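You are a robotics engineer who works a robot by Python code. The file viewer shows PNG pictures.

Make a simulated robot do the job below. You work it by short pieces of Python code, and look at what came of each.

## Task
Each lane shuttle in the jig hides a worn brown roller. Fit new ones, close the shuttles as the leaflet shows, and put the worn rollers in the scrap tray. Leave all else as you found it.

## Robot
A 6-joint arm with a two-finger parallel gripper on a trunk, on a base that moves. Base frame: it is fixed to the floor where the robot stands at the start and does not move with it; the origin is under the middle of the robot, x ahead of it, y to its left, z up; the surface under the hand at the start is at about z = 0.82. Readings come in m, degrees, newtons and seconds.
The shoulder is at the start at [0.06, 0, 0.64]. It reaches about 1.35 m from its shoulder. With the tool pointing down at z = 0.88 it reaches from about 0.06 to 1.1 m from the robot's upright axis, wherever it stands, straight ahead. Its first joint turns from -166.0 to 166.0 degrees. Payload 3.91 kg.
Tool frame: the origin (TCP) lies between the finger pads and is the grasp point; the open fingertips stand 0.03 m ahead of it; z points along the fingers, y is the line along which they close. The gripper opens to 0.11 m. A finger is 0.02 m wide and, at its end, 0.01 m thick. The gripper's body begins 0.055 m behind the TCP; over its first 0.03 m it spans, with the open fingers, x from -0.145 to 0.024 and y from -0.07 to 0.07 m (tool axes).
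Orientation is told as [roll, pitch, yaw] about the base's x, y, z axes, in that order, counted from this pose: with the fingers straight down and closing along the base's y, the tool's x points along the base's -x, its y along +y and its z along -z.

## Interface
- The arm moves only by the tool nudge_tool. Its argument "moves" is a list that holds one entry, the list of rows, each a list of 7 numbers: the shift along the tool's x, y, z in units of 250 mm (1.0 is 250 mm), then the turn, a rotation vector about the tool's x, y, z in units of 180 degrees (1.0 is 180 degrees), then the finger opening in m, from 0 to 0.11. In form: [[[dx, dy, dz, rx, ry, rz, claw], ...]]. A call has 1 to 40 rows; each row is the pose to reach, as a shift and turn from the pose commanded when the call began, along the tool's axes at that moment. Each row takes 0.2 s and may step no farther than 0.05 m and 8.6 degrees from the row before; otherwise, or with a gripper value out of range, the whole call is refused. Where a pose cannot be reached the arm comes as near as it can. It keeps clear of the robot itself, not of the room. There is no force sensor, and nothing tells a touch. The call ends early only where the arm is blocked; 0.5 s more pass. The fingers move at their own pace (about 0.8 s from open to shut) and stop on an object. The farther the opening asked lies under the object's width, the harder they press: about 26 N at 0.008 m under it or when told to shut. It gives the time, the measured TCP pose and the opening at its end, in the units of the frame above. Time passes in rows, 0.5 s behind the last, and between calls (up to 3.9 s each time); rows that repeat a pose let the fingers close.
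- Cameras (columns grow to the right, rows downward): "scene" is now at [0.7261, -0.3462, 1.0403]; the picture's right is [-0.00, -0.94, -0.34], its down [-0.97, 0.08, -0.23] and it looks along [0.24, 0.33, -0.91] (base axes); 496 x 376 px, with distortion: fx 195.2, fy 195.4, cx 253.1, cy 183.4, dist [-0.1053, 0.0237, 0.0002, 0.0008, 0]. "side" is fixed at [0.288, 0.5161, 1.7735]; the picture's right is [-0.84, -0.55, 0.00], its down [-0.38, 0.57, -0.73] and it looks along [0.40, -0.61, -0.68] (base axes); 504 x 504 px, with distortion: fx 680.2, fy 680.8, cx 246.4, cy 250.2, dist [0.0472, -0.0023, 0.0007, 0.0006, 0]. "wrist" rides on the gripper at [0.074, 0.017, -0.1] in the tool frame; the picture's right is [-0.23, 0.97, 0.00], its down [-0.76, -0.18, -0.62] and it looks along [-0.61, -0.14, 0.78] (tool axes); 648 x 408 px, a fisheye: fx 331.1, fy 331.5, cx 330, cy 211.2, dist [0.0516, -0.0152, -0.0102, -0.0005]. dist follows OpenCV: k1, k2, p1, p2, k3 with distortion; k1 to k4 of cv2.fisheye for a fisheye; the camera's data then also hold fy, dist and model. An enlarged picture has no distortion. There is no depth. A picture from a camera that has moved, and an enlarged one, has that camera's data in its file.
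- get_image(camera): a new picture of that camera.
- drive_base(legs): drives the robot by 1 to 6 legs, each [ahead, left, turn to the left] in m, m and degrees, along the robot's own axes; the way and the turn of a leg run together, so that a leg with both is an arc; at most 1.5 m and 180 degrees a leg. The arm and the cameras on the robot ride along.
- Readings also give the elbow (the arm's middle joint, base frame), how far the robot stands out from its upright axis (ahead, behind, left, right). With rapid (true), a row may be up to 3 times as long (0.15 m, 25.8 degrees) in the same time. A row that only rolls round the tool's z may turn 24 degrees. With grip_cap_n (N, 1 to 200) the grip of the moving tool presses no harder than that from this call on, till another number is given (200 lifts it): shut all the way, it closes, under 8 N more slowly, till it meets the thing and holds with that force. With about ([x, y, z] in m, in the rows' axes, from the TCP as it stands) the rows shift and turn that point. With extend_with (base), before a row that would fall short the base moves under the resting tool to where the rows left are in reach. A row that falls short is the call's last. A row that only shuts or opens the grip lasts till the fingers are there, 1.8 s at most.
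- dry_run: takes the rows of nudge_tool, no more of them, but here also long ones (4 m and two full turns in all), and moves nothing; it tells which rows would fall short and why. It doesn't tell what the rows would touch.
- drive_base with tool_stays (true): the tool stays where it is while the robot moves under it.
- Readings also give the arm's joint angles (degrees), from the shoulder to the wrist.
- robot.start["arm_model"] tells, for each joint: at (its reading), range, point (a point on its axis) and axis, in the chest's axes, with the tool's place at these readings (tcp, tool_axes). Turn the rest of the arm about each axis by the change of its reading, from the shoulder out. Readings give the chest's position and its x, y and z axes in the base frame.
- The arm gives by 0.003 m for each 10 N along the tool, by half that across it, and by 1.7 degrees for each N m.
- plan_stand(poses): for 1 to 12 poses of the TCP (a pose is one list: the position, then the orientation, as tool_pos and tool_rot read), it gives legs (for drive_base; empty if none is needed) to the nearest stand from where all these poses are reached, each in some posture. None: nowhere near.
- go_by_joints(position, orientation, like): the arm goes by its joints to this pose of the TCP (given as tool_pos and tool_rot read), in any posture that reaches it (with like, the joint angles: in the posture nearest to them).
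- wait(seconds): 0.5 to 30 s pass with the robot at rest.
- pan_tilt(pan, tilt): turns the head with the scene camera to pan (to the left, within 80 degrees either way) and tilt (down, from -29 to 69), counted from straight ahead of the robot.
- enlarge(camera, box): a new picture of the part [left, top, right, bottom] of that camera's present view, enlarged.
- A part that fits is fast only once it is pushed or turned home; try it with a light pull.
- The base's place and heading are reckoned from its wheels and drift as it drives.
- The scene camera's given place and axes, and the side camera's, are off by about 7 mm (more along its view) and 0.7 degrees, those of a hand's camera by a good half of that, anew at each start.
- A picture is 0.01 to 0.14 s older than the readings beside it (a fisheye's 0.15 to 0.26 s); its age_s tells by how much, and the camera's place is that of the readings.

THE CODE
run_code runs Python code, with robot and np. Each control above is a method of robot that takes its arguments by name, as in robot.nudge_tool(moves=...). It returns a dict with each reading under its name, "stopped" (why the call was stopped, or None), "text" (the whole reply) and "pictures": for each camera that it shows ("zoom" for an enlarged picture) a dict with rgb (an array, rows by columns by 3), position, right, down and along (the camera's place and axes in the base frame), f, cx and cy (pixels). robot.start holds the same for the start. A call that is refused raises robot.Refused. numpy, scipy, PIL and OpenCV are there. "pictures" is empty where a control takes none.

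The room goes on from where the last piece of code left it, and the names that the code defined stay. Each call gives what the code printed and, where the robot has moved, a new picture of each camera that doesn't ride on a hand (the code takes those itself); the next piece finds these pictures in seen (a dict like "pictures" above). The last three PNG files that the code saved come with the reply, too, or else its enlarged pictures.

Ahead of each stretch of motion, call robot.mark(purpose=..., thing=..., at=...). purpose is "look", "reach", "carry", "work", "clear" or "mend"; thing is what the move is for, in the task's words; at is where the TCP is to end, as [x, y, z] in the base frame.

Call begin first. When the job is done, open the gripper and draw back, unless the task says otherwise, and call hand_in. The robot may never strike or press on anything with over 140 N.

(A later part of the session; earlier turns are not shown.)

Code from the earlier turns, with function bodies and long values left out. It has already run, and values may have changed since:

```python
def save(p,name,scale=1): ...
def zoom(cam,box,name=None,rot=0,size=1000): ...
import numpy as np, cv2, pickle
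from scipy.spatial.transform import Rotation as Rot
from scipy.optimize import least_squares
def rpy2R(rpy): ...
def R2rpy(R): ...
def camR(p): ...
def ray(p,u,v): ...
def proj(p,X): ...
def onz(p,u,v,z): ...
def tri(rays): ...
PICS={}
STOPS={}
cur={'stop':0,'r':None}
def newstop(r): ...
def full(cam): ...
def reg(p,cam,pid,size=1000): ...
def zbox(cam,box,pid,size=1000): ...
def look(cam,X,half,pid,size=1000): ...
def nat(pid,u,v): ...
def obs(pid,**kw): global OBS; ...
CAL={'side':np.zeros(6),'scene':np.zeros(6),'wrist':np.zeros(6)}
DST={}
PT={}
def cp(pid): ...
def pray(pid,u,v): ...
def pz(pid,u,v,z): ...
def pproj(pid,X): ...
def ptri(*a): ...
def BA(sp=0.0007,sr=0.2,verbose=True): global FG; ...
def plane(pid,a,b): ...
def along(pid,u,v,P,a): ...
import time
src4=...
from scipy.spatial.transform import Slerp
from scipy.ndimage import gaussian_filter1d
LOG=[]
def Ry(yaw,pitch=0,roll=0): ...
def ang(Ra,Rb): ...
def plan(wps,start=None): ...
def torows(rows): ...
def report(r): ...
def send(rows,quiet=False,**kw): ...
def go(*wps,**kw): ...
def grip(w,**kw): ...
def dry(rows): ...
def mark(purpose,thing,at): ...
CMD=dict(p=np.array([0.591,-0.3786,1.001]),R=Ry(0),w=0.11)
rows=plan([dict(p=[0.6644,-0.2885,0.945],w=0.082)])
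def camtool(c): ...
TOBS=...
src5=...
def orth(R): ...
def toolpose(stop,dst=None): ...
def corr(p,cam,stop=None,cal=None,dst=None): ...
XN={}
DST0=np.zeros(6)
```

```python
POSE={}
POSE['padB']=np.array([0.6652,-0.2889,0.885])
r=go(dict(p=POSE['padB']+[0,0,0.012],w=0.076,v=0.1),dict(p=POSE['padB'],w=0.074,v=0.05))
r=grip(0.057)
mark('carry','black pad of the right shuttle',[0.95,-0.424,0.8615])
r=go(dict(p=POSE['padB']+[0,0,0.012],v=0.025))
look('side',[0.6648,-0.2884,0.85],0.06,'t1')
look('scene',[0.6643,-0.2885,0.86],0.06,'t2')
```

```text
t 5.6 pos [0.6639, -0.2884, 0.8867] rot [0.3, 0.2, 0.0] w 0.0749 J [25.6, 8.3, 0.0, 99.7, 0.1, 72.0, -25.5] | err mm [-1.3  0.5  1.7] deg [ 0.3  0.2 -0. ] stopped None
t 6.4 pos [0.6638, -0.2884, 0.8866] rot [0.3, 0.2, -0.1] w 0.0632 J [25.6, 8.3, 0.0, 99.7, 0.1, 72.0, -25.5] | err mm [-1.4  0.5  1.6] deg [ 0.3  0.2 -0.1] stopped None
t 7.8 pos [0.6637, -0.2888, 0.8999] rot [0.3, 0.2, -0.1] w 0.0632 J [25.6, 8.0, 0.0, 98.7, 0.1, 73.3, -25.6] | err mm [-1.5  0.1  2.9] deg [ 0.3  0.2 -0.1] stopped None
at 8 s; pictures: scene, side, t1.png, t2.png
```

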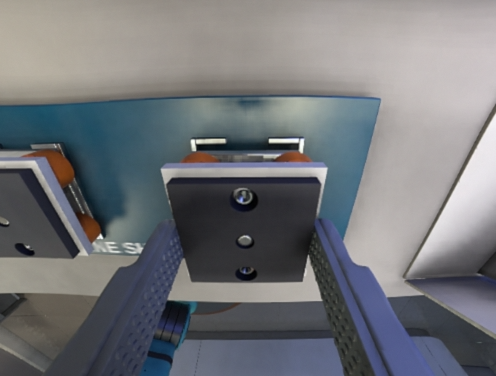

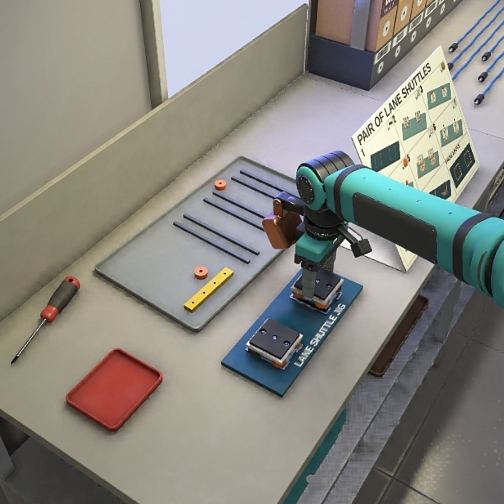

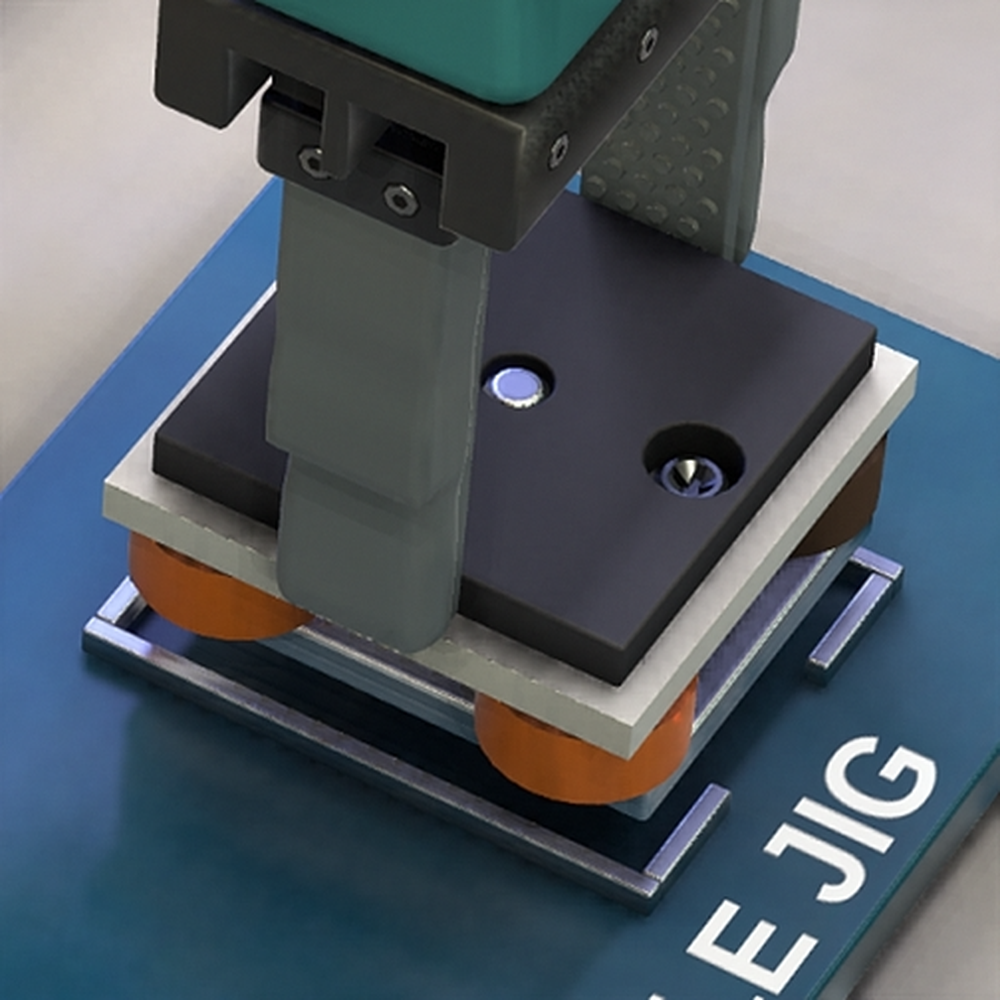

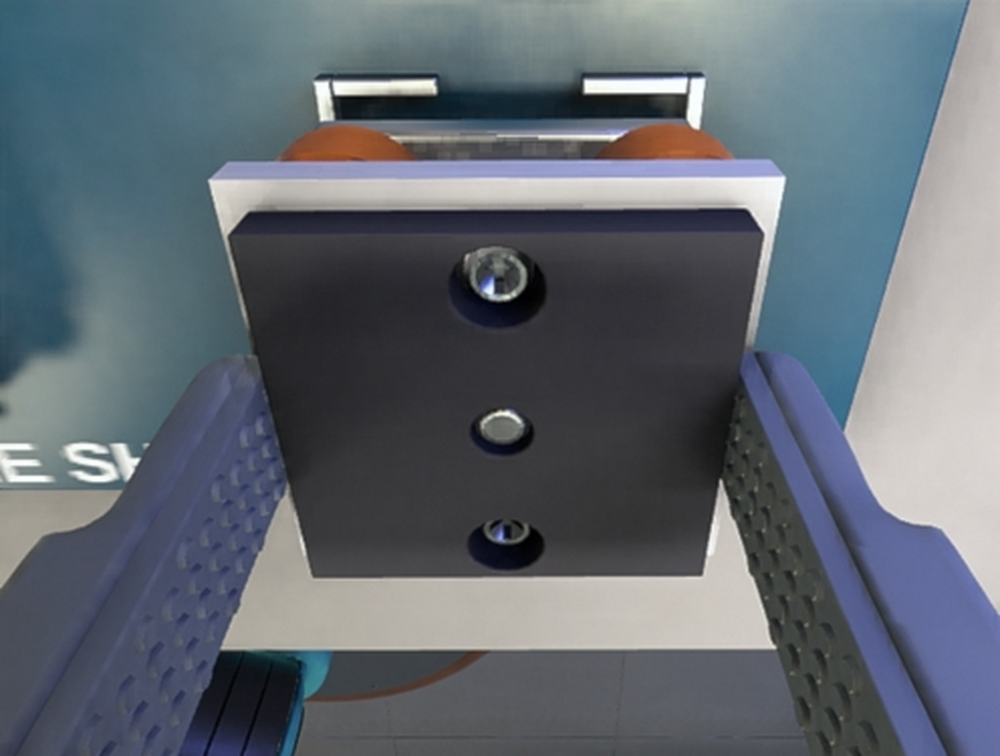

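```python
look('wrist',[0.6643,-0.2885,0.86],0.06,'t3')
for k in ['t1','t2','t3']: PICS['s6'+k]=PICS[k]
print(cur['stop']); camtool('scene');camtool('wrist')
```

```text
6
scene [ 0.721  -0.2884  0.9226] [-0.0572  0.0006 -0.0229] cmd [-0.0558  0.0005 -0.0256] [-0.001  -1.     -0.0031] [-0.472   0.0032 -0.8816]
wrist [ 0.5899 -0.2719  0.9997] [ 0.0742  0.0173 -0.0995] cmd [ 0.0753  0.017  -0.1027] [0.2282 0.9736 0.0034] [ 0.6036 -0.1387 -0.7851]
at 8 s; pictures: t3.png
```

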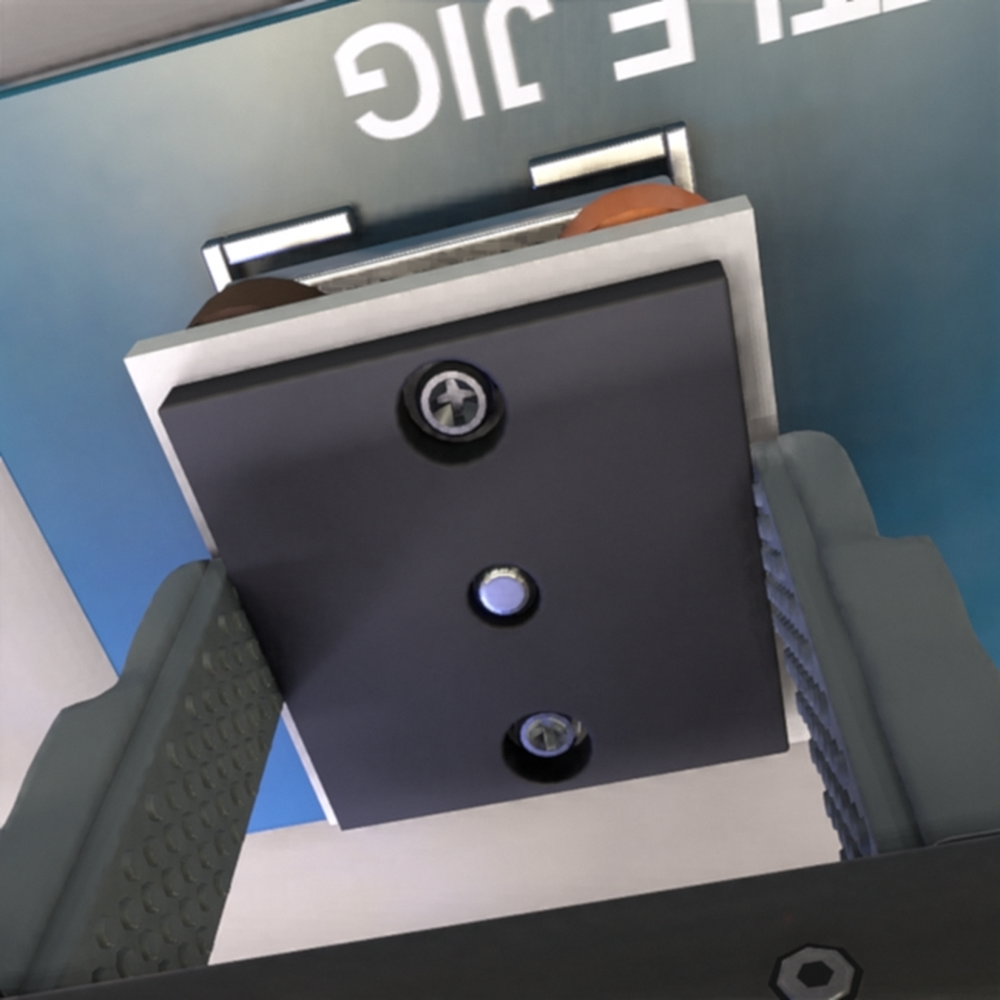

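```python
obs('b_sd',Bf_FL=(145,643),Bf_NL=(712,912),Bf_NR=(965,582))
obs('b3_sc',Bf_FL=(294,70),Bf_FR=(710,68))
obs('b3_wr',Bf_NR=(214,247),Bf_NL=(693,125))
obs('b_wr',Bf_NR=(83,240),Bf_NL=(728,98))
obs('b_sc',Bf_FL=(385,86),Bf_FR=(689,91))
obs('s6t1',Bf_FL=(82,630),Bf_NL=(650,897),Bf_NR=(903,568),s6pl_FL=(105,480),s6pl_NL=(633,727),s6pl_NR=(919,361),s6pad_FL=(154,432),s6pad_NL=(626,650),s6pad_NR=(876,328),s6pin=(517,386),s6sN=(691,476))
obs('s6t2',Bf_FL=(314,81),Bf_FR=(706,79),s6pl_FL=(209,180),s6pl_FR=(785,177),s6pad_FL=(229,236),s6pad_FR=(764,234),s6pad_NL=(313,577),s6pad_NR=(702,575),s6pin=(502,425),s6sF=(498,274),s6sN=(506,530))
obs('t3',Bf_NR=(202,249),Bf_NL=(685,127),s6pl_NR=(123,359),s6pl_NL=(752,209),s6pad_NR=(159,408),s6pad_NL=(726,277),s6pad_FL=(789,750),s6pad_FR=(342,830),s6pin=(503,591),s6sN=(454,402),s6sF=(546,734))
TOBS+=[('t3',(1,-1),(218,557)),('t3',(1,1),(752,446))]
s=BA(sp=0.001,sr=0.2)
for n in ['pin','sF','sN','pl_FL','pl_NL','pl_NR','pad_FL','pad_FR','pad_NL','pad_NR']: print(n,PT['B'+n],(PT['s6'+n]-PT['B'+n])*1000)
for st in DST:
    t,R=toolpose(st); print(st,t,R2rpy(R))
print([ (n,PT[n]) for n in PT if n.startswith('Bf')])
```

```text
rms 1.9394252010385138 worst [('t3', (1, -1), array([17.9, -3.6])), ('f_sd', (1, -1), array([-0.4, -6.7])), ('f2_sc', (1, 1), array([2.8, 3.9])), ('f2_wr', (1, 1), array([3. , 3.5])), ('b3_sc', (-1, 1), array([ 2.6, -3.6])), ('f2_sc', (1, -1), array([1.9, 3.8]))] FG [0.0098 0.0004 0.0306]
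side [-2.4664  3.5009  3.8556] [ 0.0558 -0.0193  0.0223]
scene [  4.3797  -1.4229 -22.7682] [ 0.2478 -0.2592  0.3921]
wrist [ 5.1524  3.8055 -3.1412] [ 0.2769 -0.2537 -0.3347]
scene0 [  4.6864   1.0575 -20.6543] [0.1497 0.1458 0.2992]
stop 1 [0.0233 0.1533 0.9994] [ 0.2024  0.0225 -0.0351]
stop 2 [-0.057  -0.3266 -0.0052] [-0.207  -0.1047 -0.0307]
stop 3 [-0.3597 -0.2694  0.4899] [0.0785 0.0445 0.0767]
stop 6 [ 0.358   0.4304 -1.6781] [-0.1067  0.0504  0.0078]
pin [ 0.6647 -0.2887  0.8602] [-0.3472  0.5978 11.8623]
sF [ 0.6887 -0.2888  0.8585] [-0.5104  0.562  11.5798]
sN [ 0.6408 -0.2887  0.8585] [-0.4215  0.8516 12.1431]
pl_FL [ 0.7007 -0.2529  0.8545] [-0.5969  0.5456 12.1429]
pl_NL [ 0.629  -0.2526  0.8545] [-0.181   0.2288 11.4922]
pl_NR [ 0.6287 -0.3245  0.8545] [-0.1153  0.464  11.5196]
pad_FL [ 0.6965 -0.2573  0.8612] [-0.5582  0.6664 12.2044]
pad_FR [ 0.6964 -0.3207  0.8612] [-0.7896  0.98   12.3902]
pad_NL [ 0.6331 -0.257   0.8612] [-0.4157  0.5389 12.1174]
pad_NR [ 0.633  -0.3202  0.8612] [-0.3104  0.7609 11.9911]
1 [ 0.591  -0.3784  1.0019] [ 0.4024  0.1225 -0.0347]
2 [ 0.591  -0.3788  1.001 ] [-0.0069 -0.0048 -0.0309]
3 [ 0.6638 -0.2883  0.9163] [ 0.2784  0.1446 -0.0232]
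6 [ 0.6641 -0.2884  0.8982] [ 0.1932  0.2502 -0.0926]
[('Bf_FL', array([ 0.704 , -0.2567,  0.8346])), ('Bf_FR', array([ 0.7036, -0.3213,  0.8341])), ('Bf_NL', array([ 0.6257, -0.2564,  0.8344])), ('Bf_NR', array([ 0.6257, -0.3212,  0.834 ]))]
at 8 s; pictures: none, as the robot has not moved
```

```python
TOBS[:]=[o for o in TOBS if o[0]!='t3']
mark('mend','right shuttle back into the jig',POSE['padB'])
d=np.array([0.00045,-0.0005,0])
r=go(dict(p=POSE['padB']+d+[0,0,0.007],v=0.025),dict(p=POSE['padB']+d+[0,0,-0.0004],v=0.012))
look('side',[0.6648,-0.2884,0.85],0.06,'u1')
look('scene',[0.6643,-0.2885,0.86],0.06,'u2')
for n in ['Bpl_FL','Bpl_NL','Bpl_NR','Bpin']: print(n,pproj('u1',PT[n]))
```

```text
t 9.4 pos [0.663, -0.2875, 0.8853] rot [0.3, 0.2, 0.0] w 0.0632 J [25.6, 8.3, 0.0, 99.7, 0.1, 72.1, -25.6] | err mm [-2.6  1.9  0.7] deg [ 0.3  0.2 -0. ] stopped None
Bpl_FL [ 99.3796 529.8878]
Bpl_NL [624.2168 775.3803]
Bpl_NR [909.9135 409.325 ]
Bpin [510.5943 436.2153]
at 9 s; pictures: scene, side, u1.png, u2.png
```

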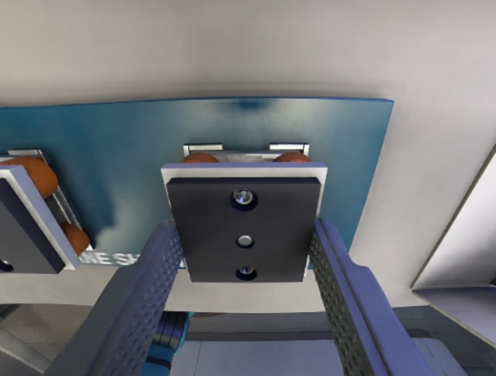

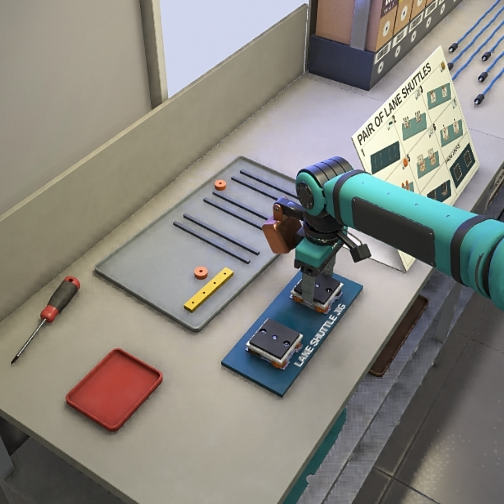

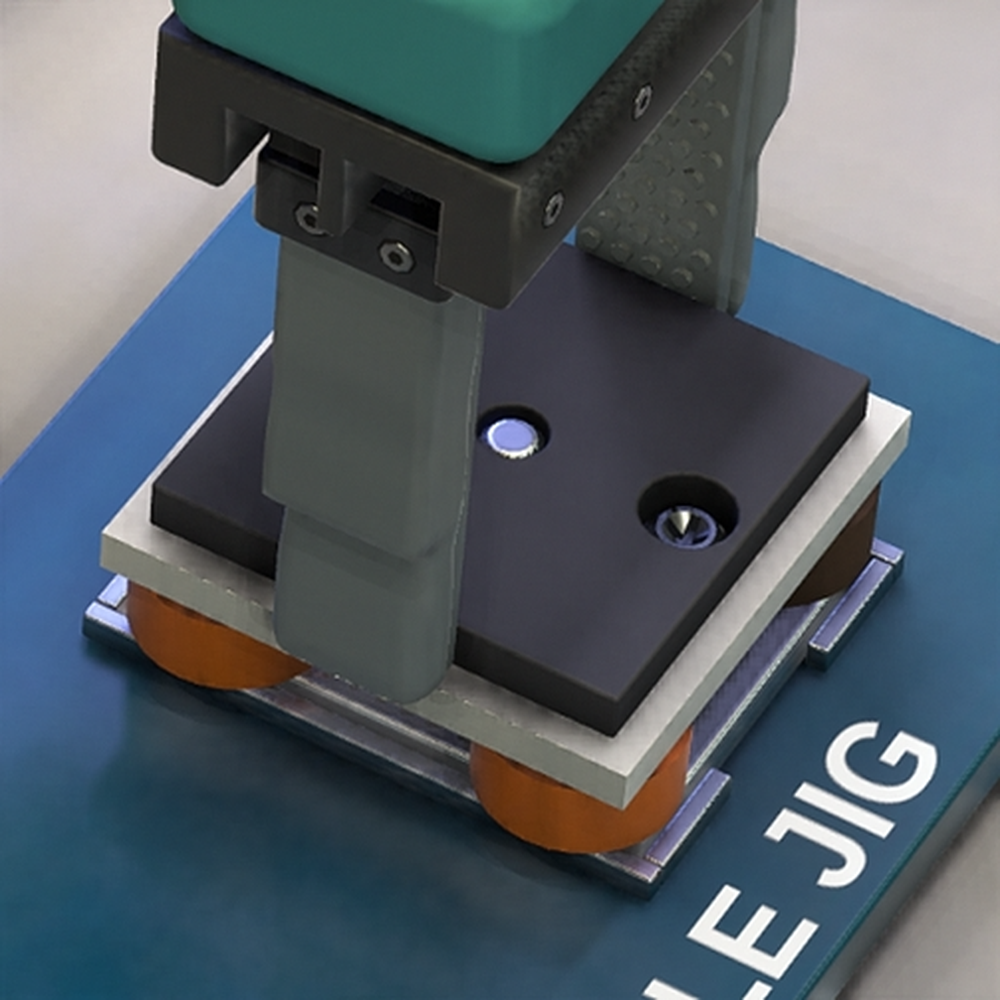

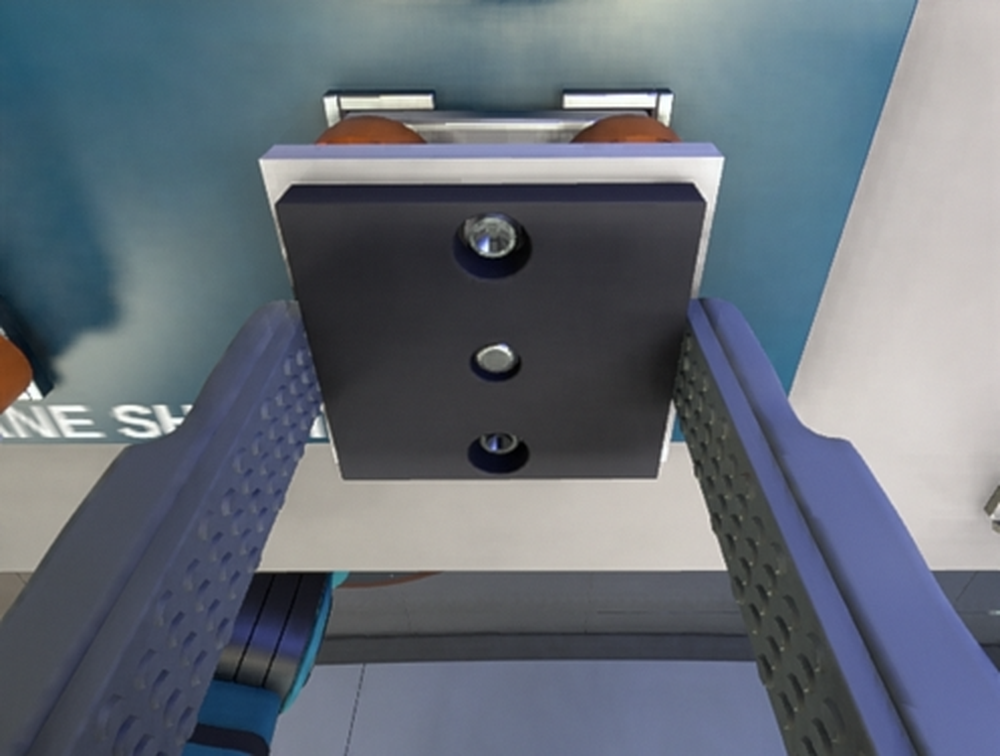

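```python
DST[cur['stop']]=np.r_[np.array([0.6641,-0.2885,0.8860])-np.array(cur['r']['tool_pos']),0,0,0]
t,R=toolpose(cur['stop'])
def ontool(pid,u,v,axis,val):
    t,R=toolpose(PICS[pid]['stop']); o,d=pray(pid,u,v); o=R.T@(o-t); d=R.T@d; return o+d*(val-o[axis])/d[axis]
print('rail',ontool('u1',507,306,2,-0.055),ontool('u1',152,158,2,-0.055),ontool('u1',517,180,0,0.024))
print('wristcam',[ontool('l2_sd',*uv,1,0.035) for uv in[(893,618),(852,545)]],ontool('l2_sd',985,575,1,0.0))
print('head',[ontool('l2_sd',*uv,1,0.035) for uv in[(280,430),(345,595),(435,592),(360,420)]], ontool('l2_sd',380,310,1,0.015))
print('wristjoint',ontool('l2_sd',563,175,2,-0.205))
tip0=np.array([1.0268,0.1321,0.8237]); ax0=np.array([-0.2146,0.9751,-0.0565])
def Rfrom(z,x):
    z=np.array(z,float); z/=np.linalg.norm(z); x=np.array(x,float); x=x-z*(x@z); x/=np.linalg.norm(x); return np.stack([x,np.cross(z,x),z],1)
ah=np.array([ax0[0],ax0[1],0]); ah/=np.linalg.norm(ah); nh=np.array([ah[1],-ah[0],0])
lean=np.radians(10); zt=np.array([0,0,-1])*np.cos(lean)+nh*np.sin(lean); Rg=Rfrom(zt,-ah); print(R2rpy(Rg))
G=tip0-0.155*ax0; print(G)
print(robot.plan_stand(poses=[[*(G-0.022*zt),*R2rpy(Rg)]])['text'])
for dirdeg,P in [(-45,(0.545,0.16)),(-30,(0.55,0.13)),(-20,(0.55,0.13)),(0,(0.54,0.12)),(-60,(0.56,0.16)),(-90,(0.56,0.16))]:
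    d=np.array([np.cos(np.radians(dirdeg)),np.sin(np.radians(dirdeg)),0]); Rc=Rfrom(d+[0,0,-0.06],[0,0,-1])
    print(dirdeg,robot.plan_stand(poses=[[P[0],P[1],0.835,*R2rpy(Rc)]])['text'])
```

```text
rail [ 0.0229  0.0546 -0.055 ] [-0.022   0.0559 -0.055 ] [ 0.024   0.0575 -0.0774]
wristcam [array([ 0.0804,  0.035 , -0.1023]), array([ 0.0654,  0.035 , -0.1203])] [ 0.0931  0.     -0.0995]
head [array([-0.1033,  0.035 , -0.0908]), array([-0.0774,  0.035 , -0.0422]), array([-0.0496,  0.035 , -0.0552]), array([-0.079 ,  0.035 , -0.1039])] [-0.0855  0.015  -0.1271]
wristjoint [-0.0275  0.0412 -0.205 ]
[-10.       0.     102.4118]
[ 1.0601 -0.019   0.8325]
legs: [[0.15, 0.0, 0.0]]
-45 legs: []
-30 legs: []
-20 legs: [[0.0, -0.075, 0.0]]
0 legs: [[-0.075, 0.0, 0.0]]
-60 legs: []
-90 legs: []
at 9 s; pictures: scene, side
```

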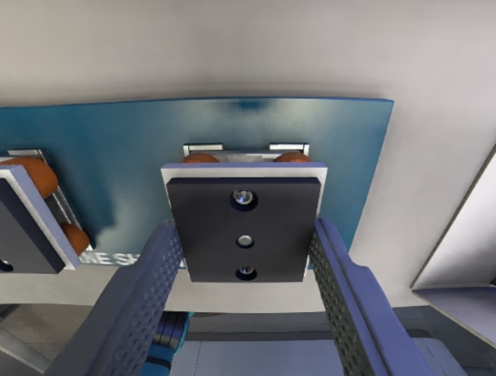

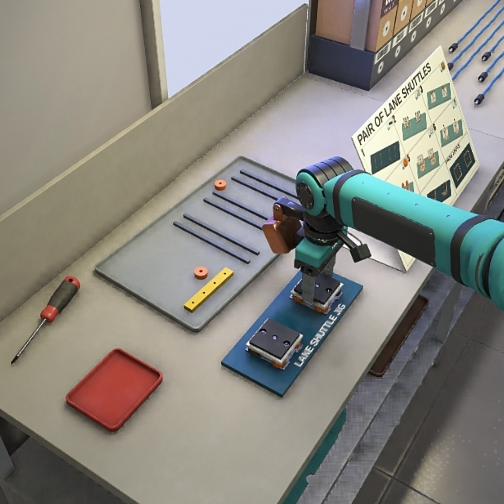

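```python
AM=robot.start['arm_model']; JI=[0,1,3,4,5,6]
CH=np.array(robot.start['chest position']); CA=orth(np.array(robot.start['chest axes']).T)
def fk(q):
    """q: 7 joint readings in degrees -> tcp, R, joint points (base frame)"""
    Rm=np.eye(3); tm=np.zeros(3); pts=[]
    for j in JI:
        p=np.array(AM['point'][j]); a=np.array(AM['axis'][j]); a=a/np.linalg.norm(a)
        pts.append(CH+CA@(Rm@p+tm))
        Q=Rot.from_rotvec(a*np.radians(q[j]-AM['at'][j])).as_matrix()
        tm=tm+Rm@(p-Q@p); Rm=Rm@Q
    return CH+CA@(Rm@np.array(AM['tcp'])+tm), CA@Rm@orth(np.array(AM['tool_axes']).T), pts
def ik(p,R,q0):
    q0=np.array(q0,float)
    def f(x):
        q=q0.copy(); q[JI]=x; t,Rr,_=fk(q); return np.r_[(t-p)*1000,np.degrees(Rot.from_matrix(Rr@R.T).as_rotvec())*3]
    s=least_squares(f,q0[JI]); q=q0.copy(); q[JI]=s.x; return q,np.abs(s.fun).max()
def jpath(rows,q=None,every=None):
    q=np.array(cur['r']['joint angles'] if q is None else q,float); Q=[]
    for i,(p,R,w) in enumerate(rows):
        q,e=ik(p,R,q); Q.append(q)
        if every and (i%every==0 or i==len(rows)-1): print(i,p,np.round(q,0),'elbow',fk(q)[2][2],'wrist',fk(q)[2][4],round(e,2))
    Q=np.array(Q); print('rows',len(Q),'min',np.round(Q.min(0)),'max',np.round(Q.max(0)),'maxstep',np.round(np.abs(np.diff(Q,axis=0)).max(0),1)); return Q
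print(fk(cur['r']['joint angles'])[0])
Pg=G-0.022*zt
rows=plan([dict(p=CMD['p']+[0,0,0.06],w=0.07),dict(p=Pg-0.09*zt,R=Rg,w=0.055),dict(p=Pg)])
Q=jpath(rows,every=4); r=dry(rows)
```

```text
[ 0.6604 -0.2875  0.8915]
0 [ 0.6656 -0.2894  0.8907] [ 26.   9.   0.  99.  -0.  72. -26.] elbow [ 0.1831 -0.0589  1.2204] wrist [ 0.6657 -0.2894  1.0957] 0.0
4 [ 0.7294 -0.2442  0.9443] [ 20.  11.   0.  90.  -0.  76. -37.] elbow [ 0.2108 -0.0548  1.2142] wrist [ 0.7234 -0.2407  1.1492] 0.0
8 [ 0.836  -0.1686  0.9438] [ 12.  18.   0.  81.  -0.  76. -58.] elbow [ 0.2835 -0.0483  1.1906] wrist [ 0.8186 -0.1637  1.148 ] 0.0
12 [ 0.9441 -0.092   0.9432] [  6.  27.   0.  68.   1.  77. -82.] elbow [ 0.37   -0.0332  1.148 ] wrist [ 0.916  -0.0916  1.1463] 0.0
16 [ 1.0423 -0.0237  0.9268] [   2.   38.    0.   52.    2.   81. -104.] elbow [ 0.4609 -0.0133  1.0806] wrist [ 1.0076 -0.0313  1.1287] 0.0
19 [ 1.0563 -0.0199  0.8541] [   2.   40.    0.   57.    3.   74. -105.] elbow [ 0.4729 -0.0119  1.0694] wrist [ 1.0216 -0.0276  1.056 ] 0.0
rows 20 min [   2.    8.    0.   52.   -0.   72. -105.] max [ 26.  40.   0.  99.   3.  81. -26.] maxstep [2.3 3.2 0.  5.3 0.5 3.2 6.3]
every row is in reach
at 9 s; pictures: scene, side
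```

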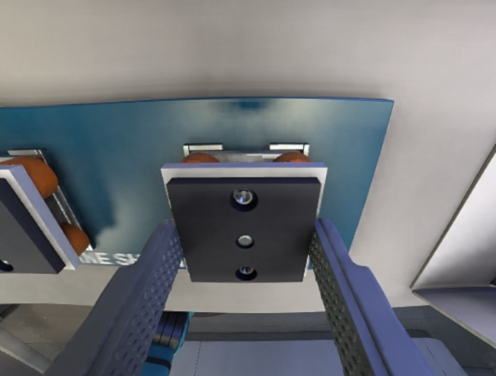

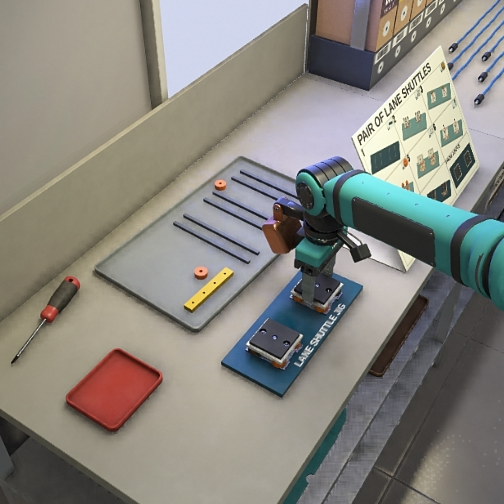

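```python
mark('clear','right shuttle',CMD['p']+[0,0,0.05])
r=grip(0.076)
mark('reach','screwdriver',Pg)
r=go(dict(p=CMD['p']+[0,0,0.06],v=0.15),dict(p=Pg-0.085*zt,R=Rg,w=0.054),dict(p=Pg-0.06*zt,v=0.1))
look('scene',G+0.03*ax0,0.09,'d9_sc')
look('wrist',G+0.03*ax0,0.09,'d9_wr')
look('side',G+0.03*ax0+[0,0,0.03],0.13,'d9_sd')
```

```text
t 9.9 pos [0.6647, -0.2889, 0.8852] rot [0.3, 0.3, -0.2] w 0.0765 J [25.7, 8.4, 0.0, 99.6, 0.2, 72.1, -25.7] | err mm [-1.   0.5  0.6] deg [ 0.3  0.3 -0.2] stopped None
t 15.1 pos [1.0447, -0.0214, 0.9165] rot [-10.2, 0.0, 102.5] w 0.0542 J [1.7, 37.3, 0.0, 53.4, 2.5, 79.1, -104.5] | err mm [-1.5  0.7  3.3] deg [ 0.04 -0.2   0.09] stopped None
at 15 s; pictures: scene, side, d9_sc.png, d9_wr.png, d9_sd.png
```

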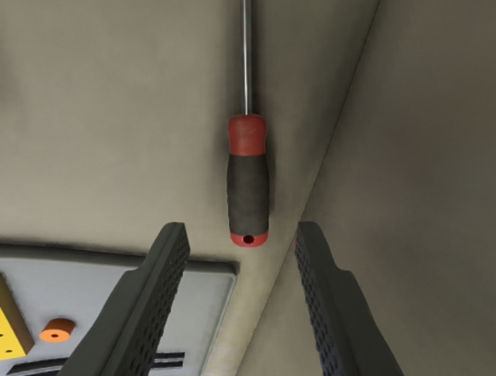

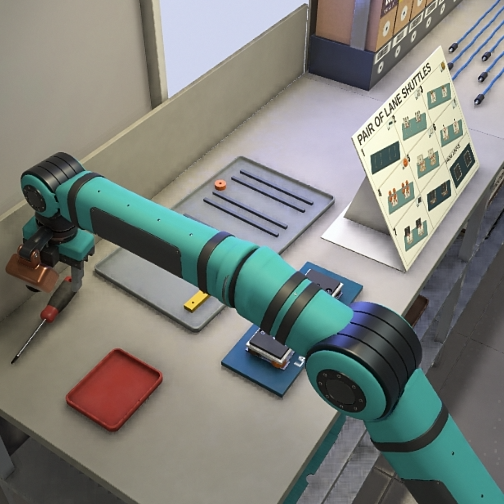

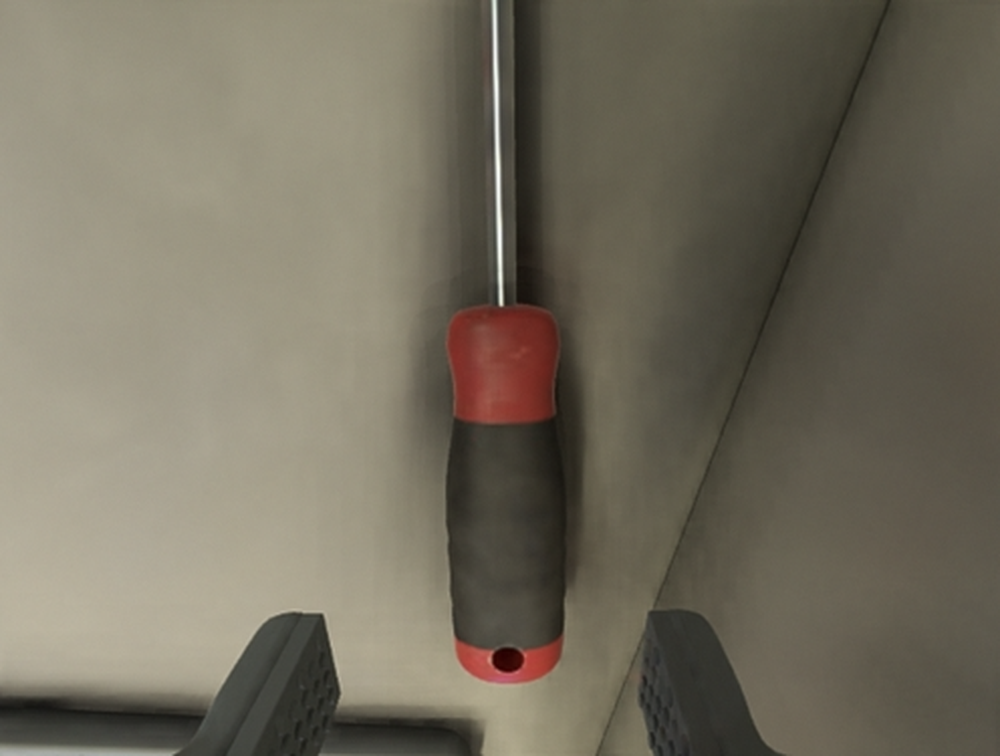

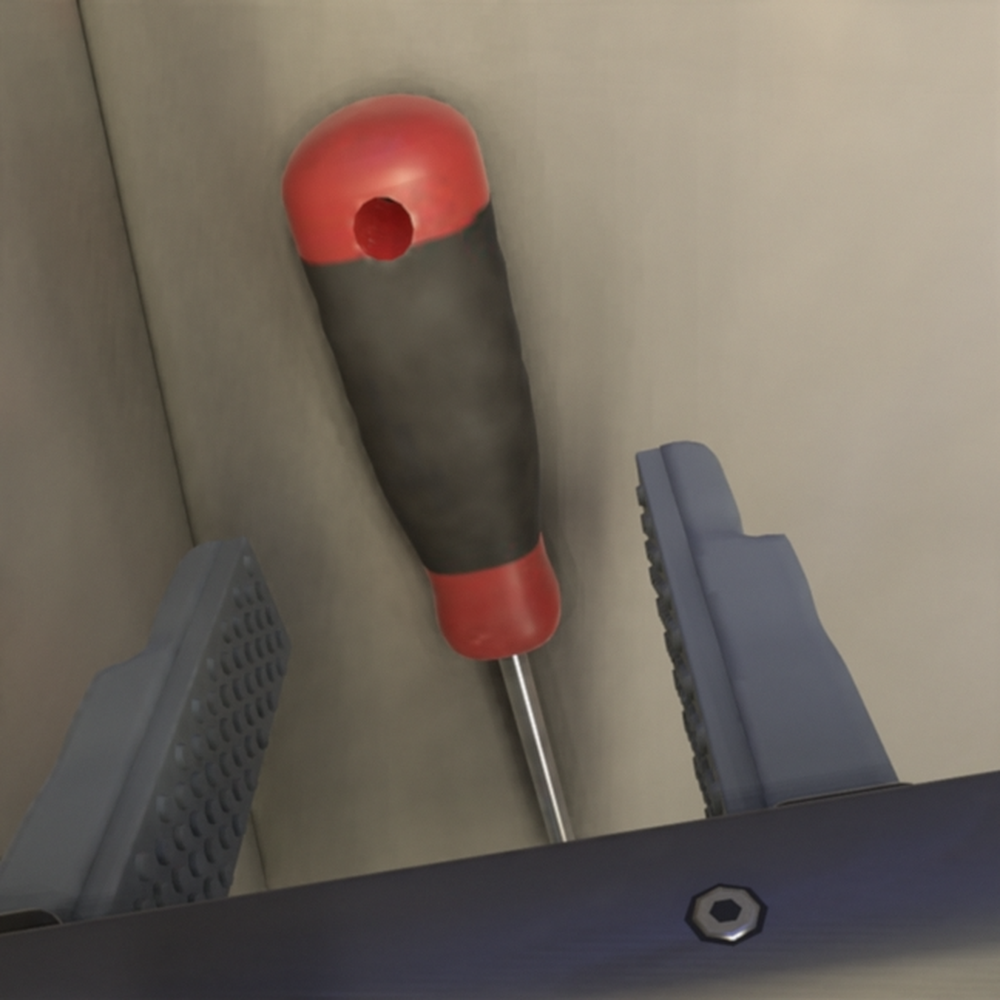

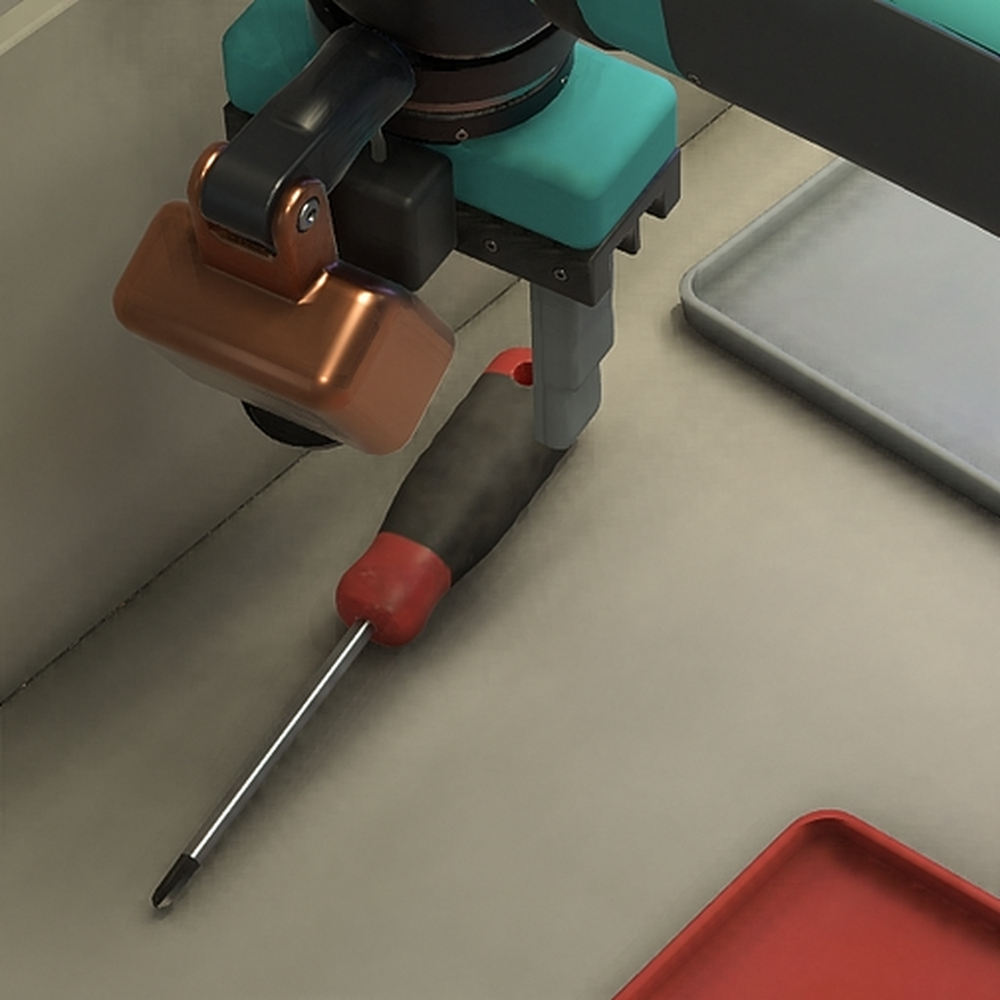

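```python
obs('d_sd',dhole=(638,138),dtip=(111,893)); obs('d_sc',dhole=(640,224),dtip=(201,622))
obs('d9_sc',dhole=(508,659)); obs('d9_wr',dhole=(383,229))
zbox('scene',[0,280,200,376],'n9_sc')
zbox('side',[345,40,485,275],'lf',1200)
zbox('side',[400,90,470,160],'lf2')
```

```text
at 15 s; pictures: n9_sc.png, lf.png, lf2.png
```

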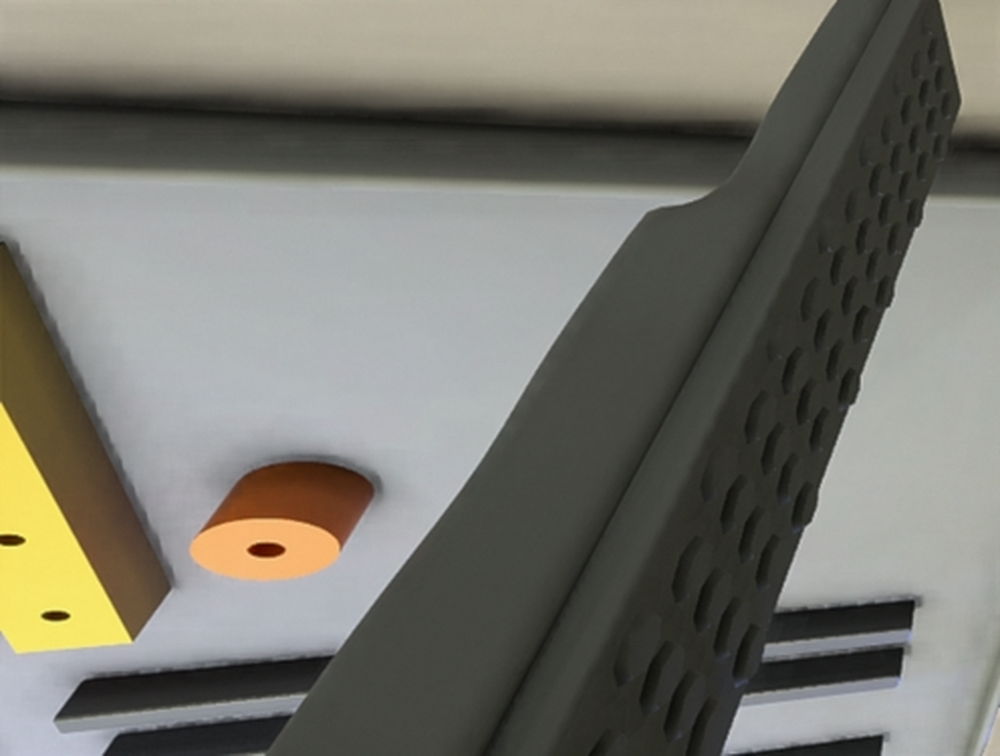

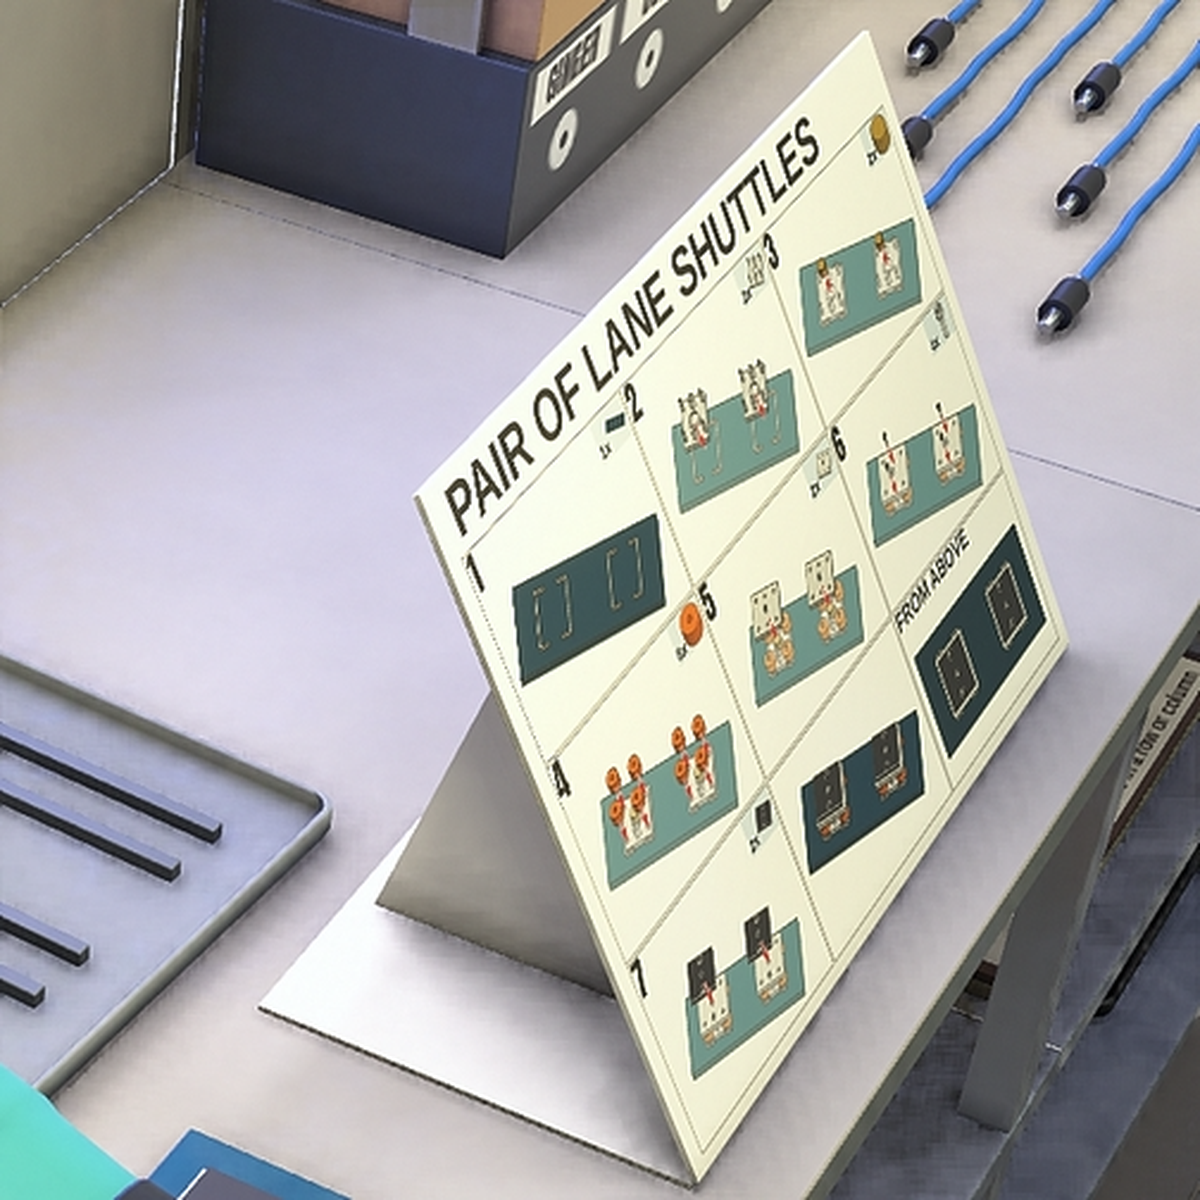

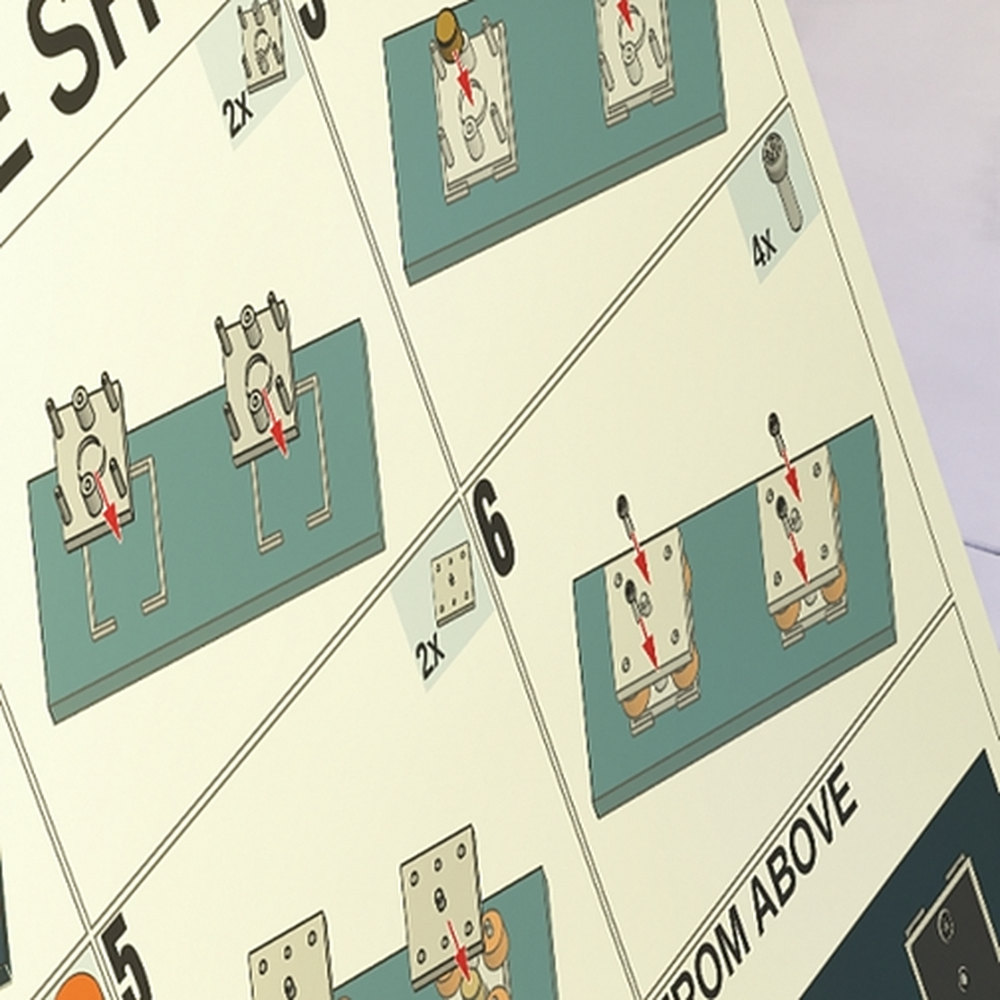

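```python
obs('n9_sc',n1=(266,549),h4=(55,615),y_FR=(132,641),y_NR=(17,653))
t0=time.time(); s=BA(sp=0.001,sr=0.2); print(time.time()-t0,s.nfev,s.status)
st=cur['stop']; t,R=toolpose(st); print(t,R2rpy(R),CMD['p'],R2rpy(CMD['R']))
o1,n1=plane('d_sd',(159,828),(406,494)); o2,n2=plane('d9_sc',(497,5),(502,300)); o3,n3=plane('d_sc',(233,598),(430,456)); o4,n4=plane('d9_wr',(513,660),(560,838))
N=np.array([n1,n2,n3,n4]); O=np.array([o1,o2,o3,o4]); ax=np.linalg.svd(N)[2][-1]; ax*=np.sign(ax[1]); P=np.linalg.lstsq(np.vstack([N,ax]),np.r_[(N*O).sum(1),ax@PT['dtip']],rcond=None)[0]
print(ax,P,PT['dtip'],PT['dhole'],N@P-(N*O).sum(1))
for pid,L in [('d9_sc',[(447,345),(560,345),(454,405),(556,405),(446,500),(567,500),(449,590),(566,590),(455,645),(563,645)]),('d9_wr',[(283,195),(490,190),(302,265),(505,270),(350,410),(530,390),(385,495),(540,480),(440,630),(561,600)])]:
    for uv in L: print(pid,uv,np.round(along(pid,*uv,P,ax),4))
print('G in tool',R.T@(P-0.155*ax-t),R.T@ax)
print('wall',pz('d9_sc',887,3,0.82),pz('d9_sc',660,590,0.82),pz('d9_wr',80,3,0.82))
print('leaflet',pz('lf',700,1185,0.82)); o,d=pray('lf',414,497); print(o+d*(-0.452-o[1])/d[1])
```

```text
rms 1.5394841257281826 worst [('d9_sc', 'dhole', array([7.6, 0. ])), ('f_sd', (1, -1), array([-0.9, -6.4])), ('f2_sc', (1, 1), array([2.7, 4.3])), ('b3_sc', (-1, 1), array([ 2.7, -3.5])), ('f2_sc', (1, -1), array([1.2, 4.1])), ('f2_wr', (1, 1), array([2. , 2.7]))] FG [0.0098 0.0004 0.0305]
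side [-3.646   3.2763  2.0929] [0.0765 0.0185 0.1082]
scene [  4.2872  -1.3722 -22.9686] [ 0.2839 -0.1996  0.3782]
wrist [ 5.1275  3.8385 -3.3468] [ 0.2534 -0.2487 -0.3031]
scene0 [  4.7555   1.1082 -20.9286] [0.2419 0.1163 0.3258]
stop 1 [0.053  0.0895 1.2975] [ 0.2087  0.0127 -0.088 ]
stop 2 [-0.0352 -0.3967  0.2751] [-0.1423 -0.112  -0.1514]
stop 3 [-0.0723 -0.2656  0.7906] [0.0644 0.0415 0.0139]
stop 6 [ 0.6531  0.4201 -1.4093] [-0.1102  0.0437 -0.0399]
stop 9 [-0.637   0.1127 -0.9877] [-0.0054  0.0208  0.1454]
14.122674226760864 13 4
[ 1.0441 -0.0213  0.9155] [-10.1785   0.0008 102.6454] [ 1.0462 -0.0221  0.9132] [-10.       0.     102.4118]
[-0.2038  0.9771 -0.061 ] [1.0282 0.1313 0.8263] [1.0292 0.1314 0.8251] [ 1.0655 -0.0542  0.8509] [ 0.0002 -0.0016 -0.0005 -0.0017]
d9_sc (447, 345) [-0.1104  0.0142]
d9_sc (560, 345) [-0.1106  0.0117]
d9_sc (454, 405) [-0.1243  0.0133]
d9_sc (556, 405) [-0.1246  0.0111]
d9_sc (446, 500) [-0.1485  0.0166]
d9_sc (567, 500) [-0.1491  0.0145]
d9_sc (449, 590) [-0.1753  0.0173]
d9_sc (566, 590) [-0.1762  0.015 ]
d9_sc (455, 645) [-0.1941  0.0167]
d9_sc (563, 645) [-0.1951  0.0148]
d9_wr (283, 195) [-0.1961  0.0169]
d9_wr (490, 190) [-0.1884  0.0145]
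d9_wr (302, 265) [-0.1856  0.0175]
d9_wr (505, 270) [-0.176   0.0142]
d9_wr (350, 410) [-0.1603  0.0176]
d9_wr (530, 390) [-0.1547  0.0142]
d9_wr (385, 495) [-0.1426  0.0164]
d9_wr (540, 480) [-0.1368  0.0125]
d9_wr (440, 630) [-0.1096  0.0143]
d9_wr (561, 600) [-0.1087  0.0115]
G in tool [ 0.0023 -0.0012  0.0812] [-0.998  -0.004   0.0627]
wall [1.121  0.1076 0.82  ] [ 1.1208 -0.0496  0.82  ] [ 1.1234 -0.0781  0.82  ]
leaflet [ 0.5516 -0.4539  0.82  ]
[ 0.7035 -0.452   1.0801]
at 15 s; pictures: none, as the robot has not moved
```

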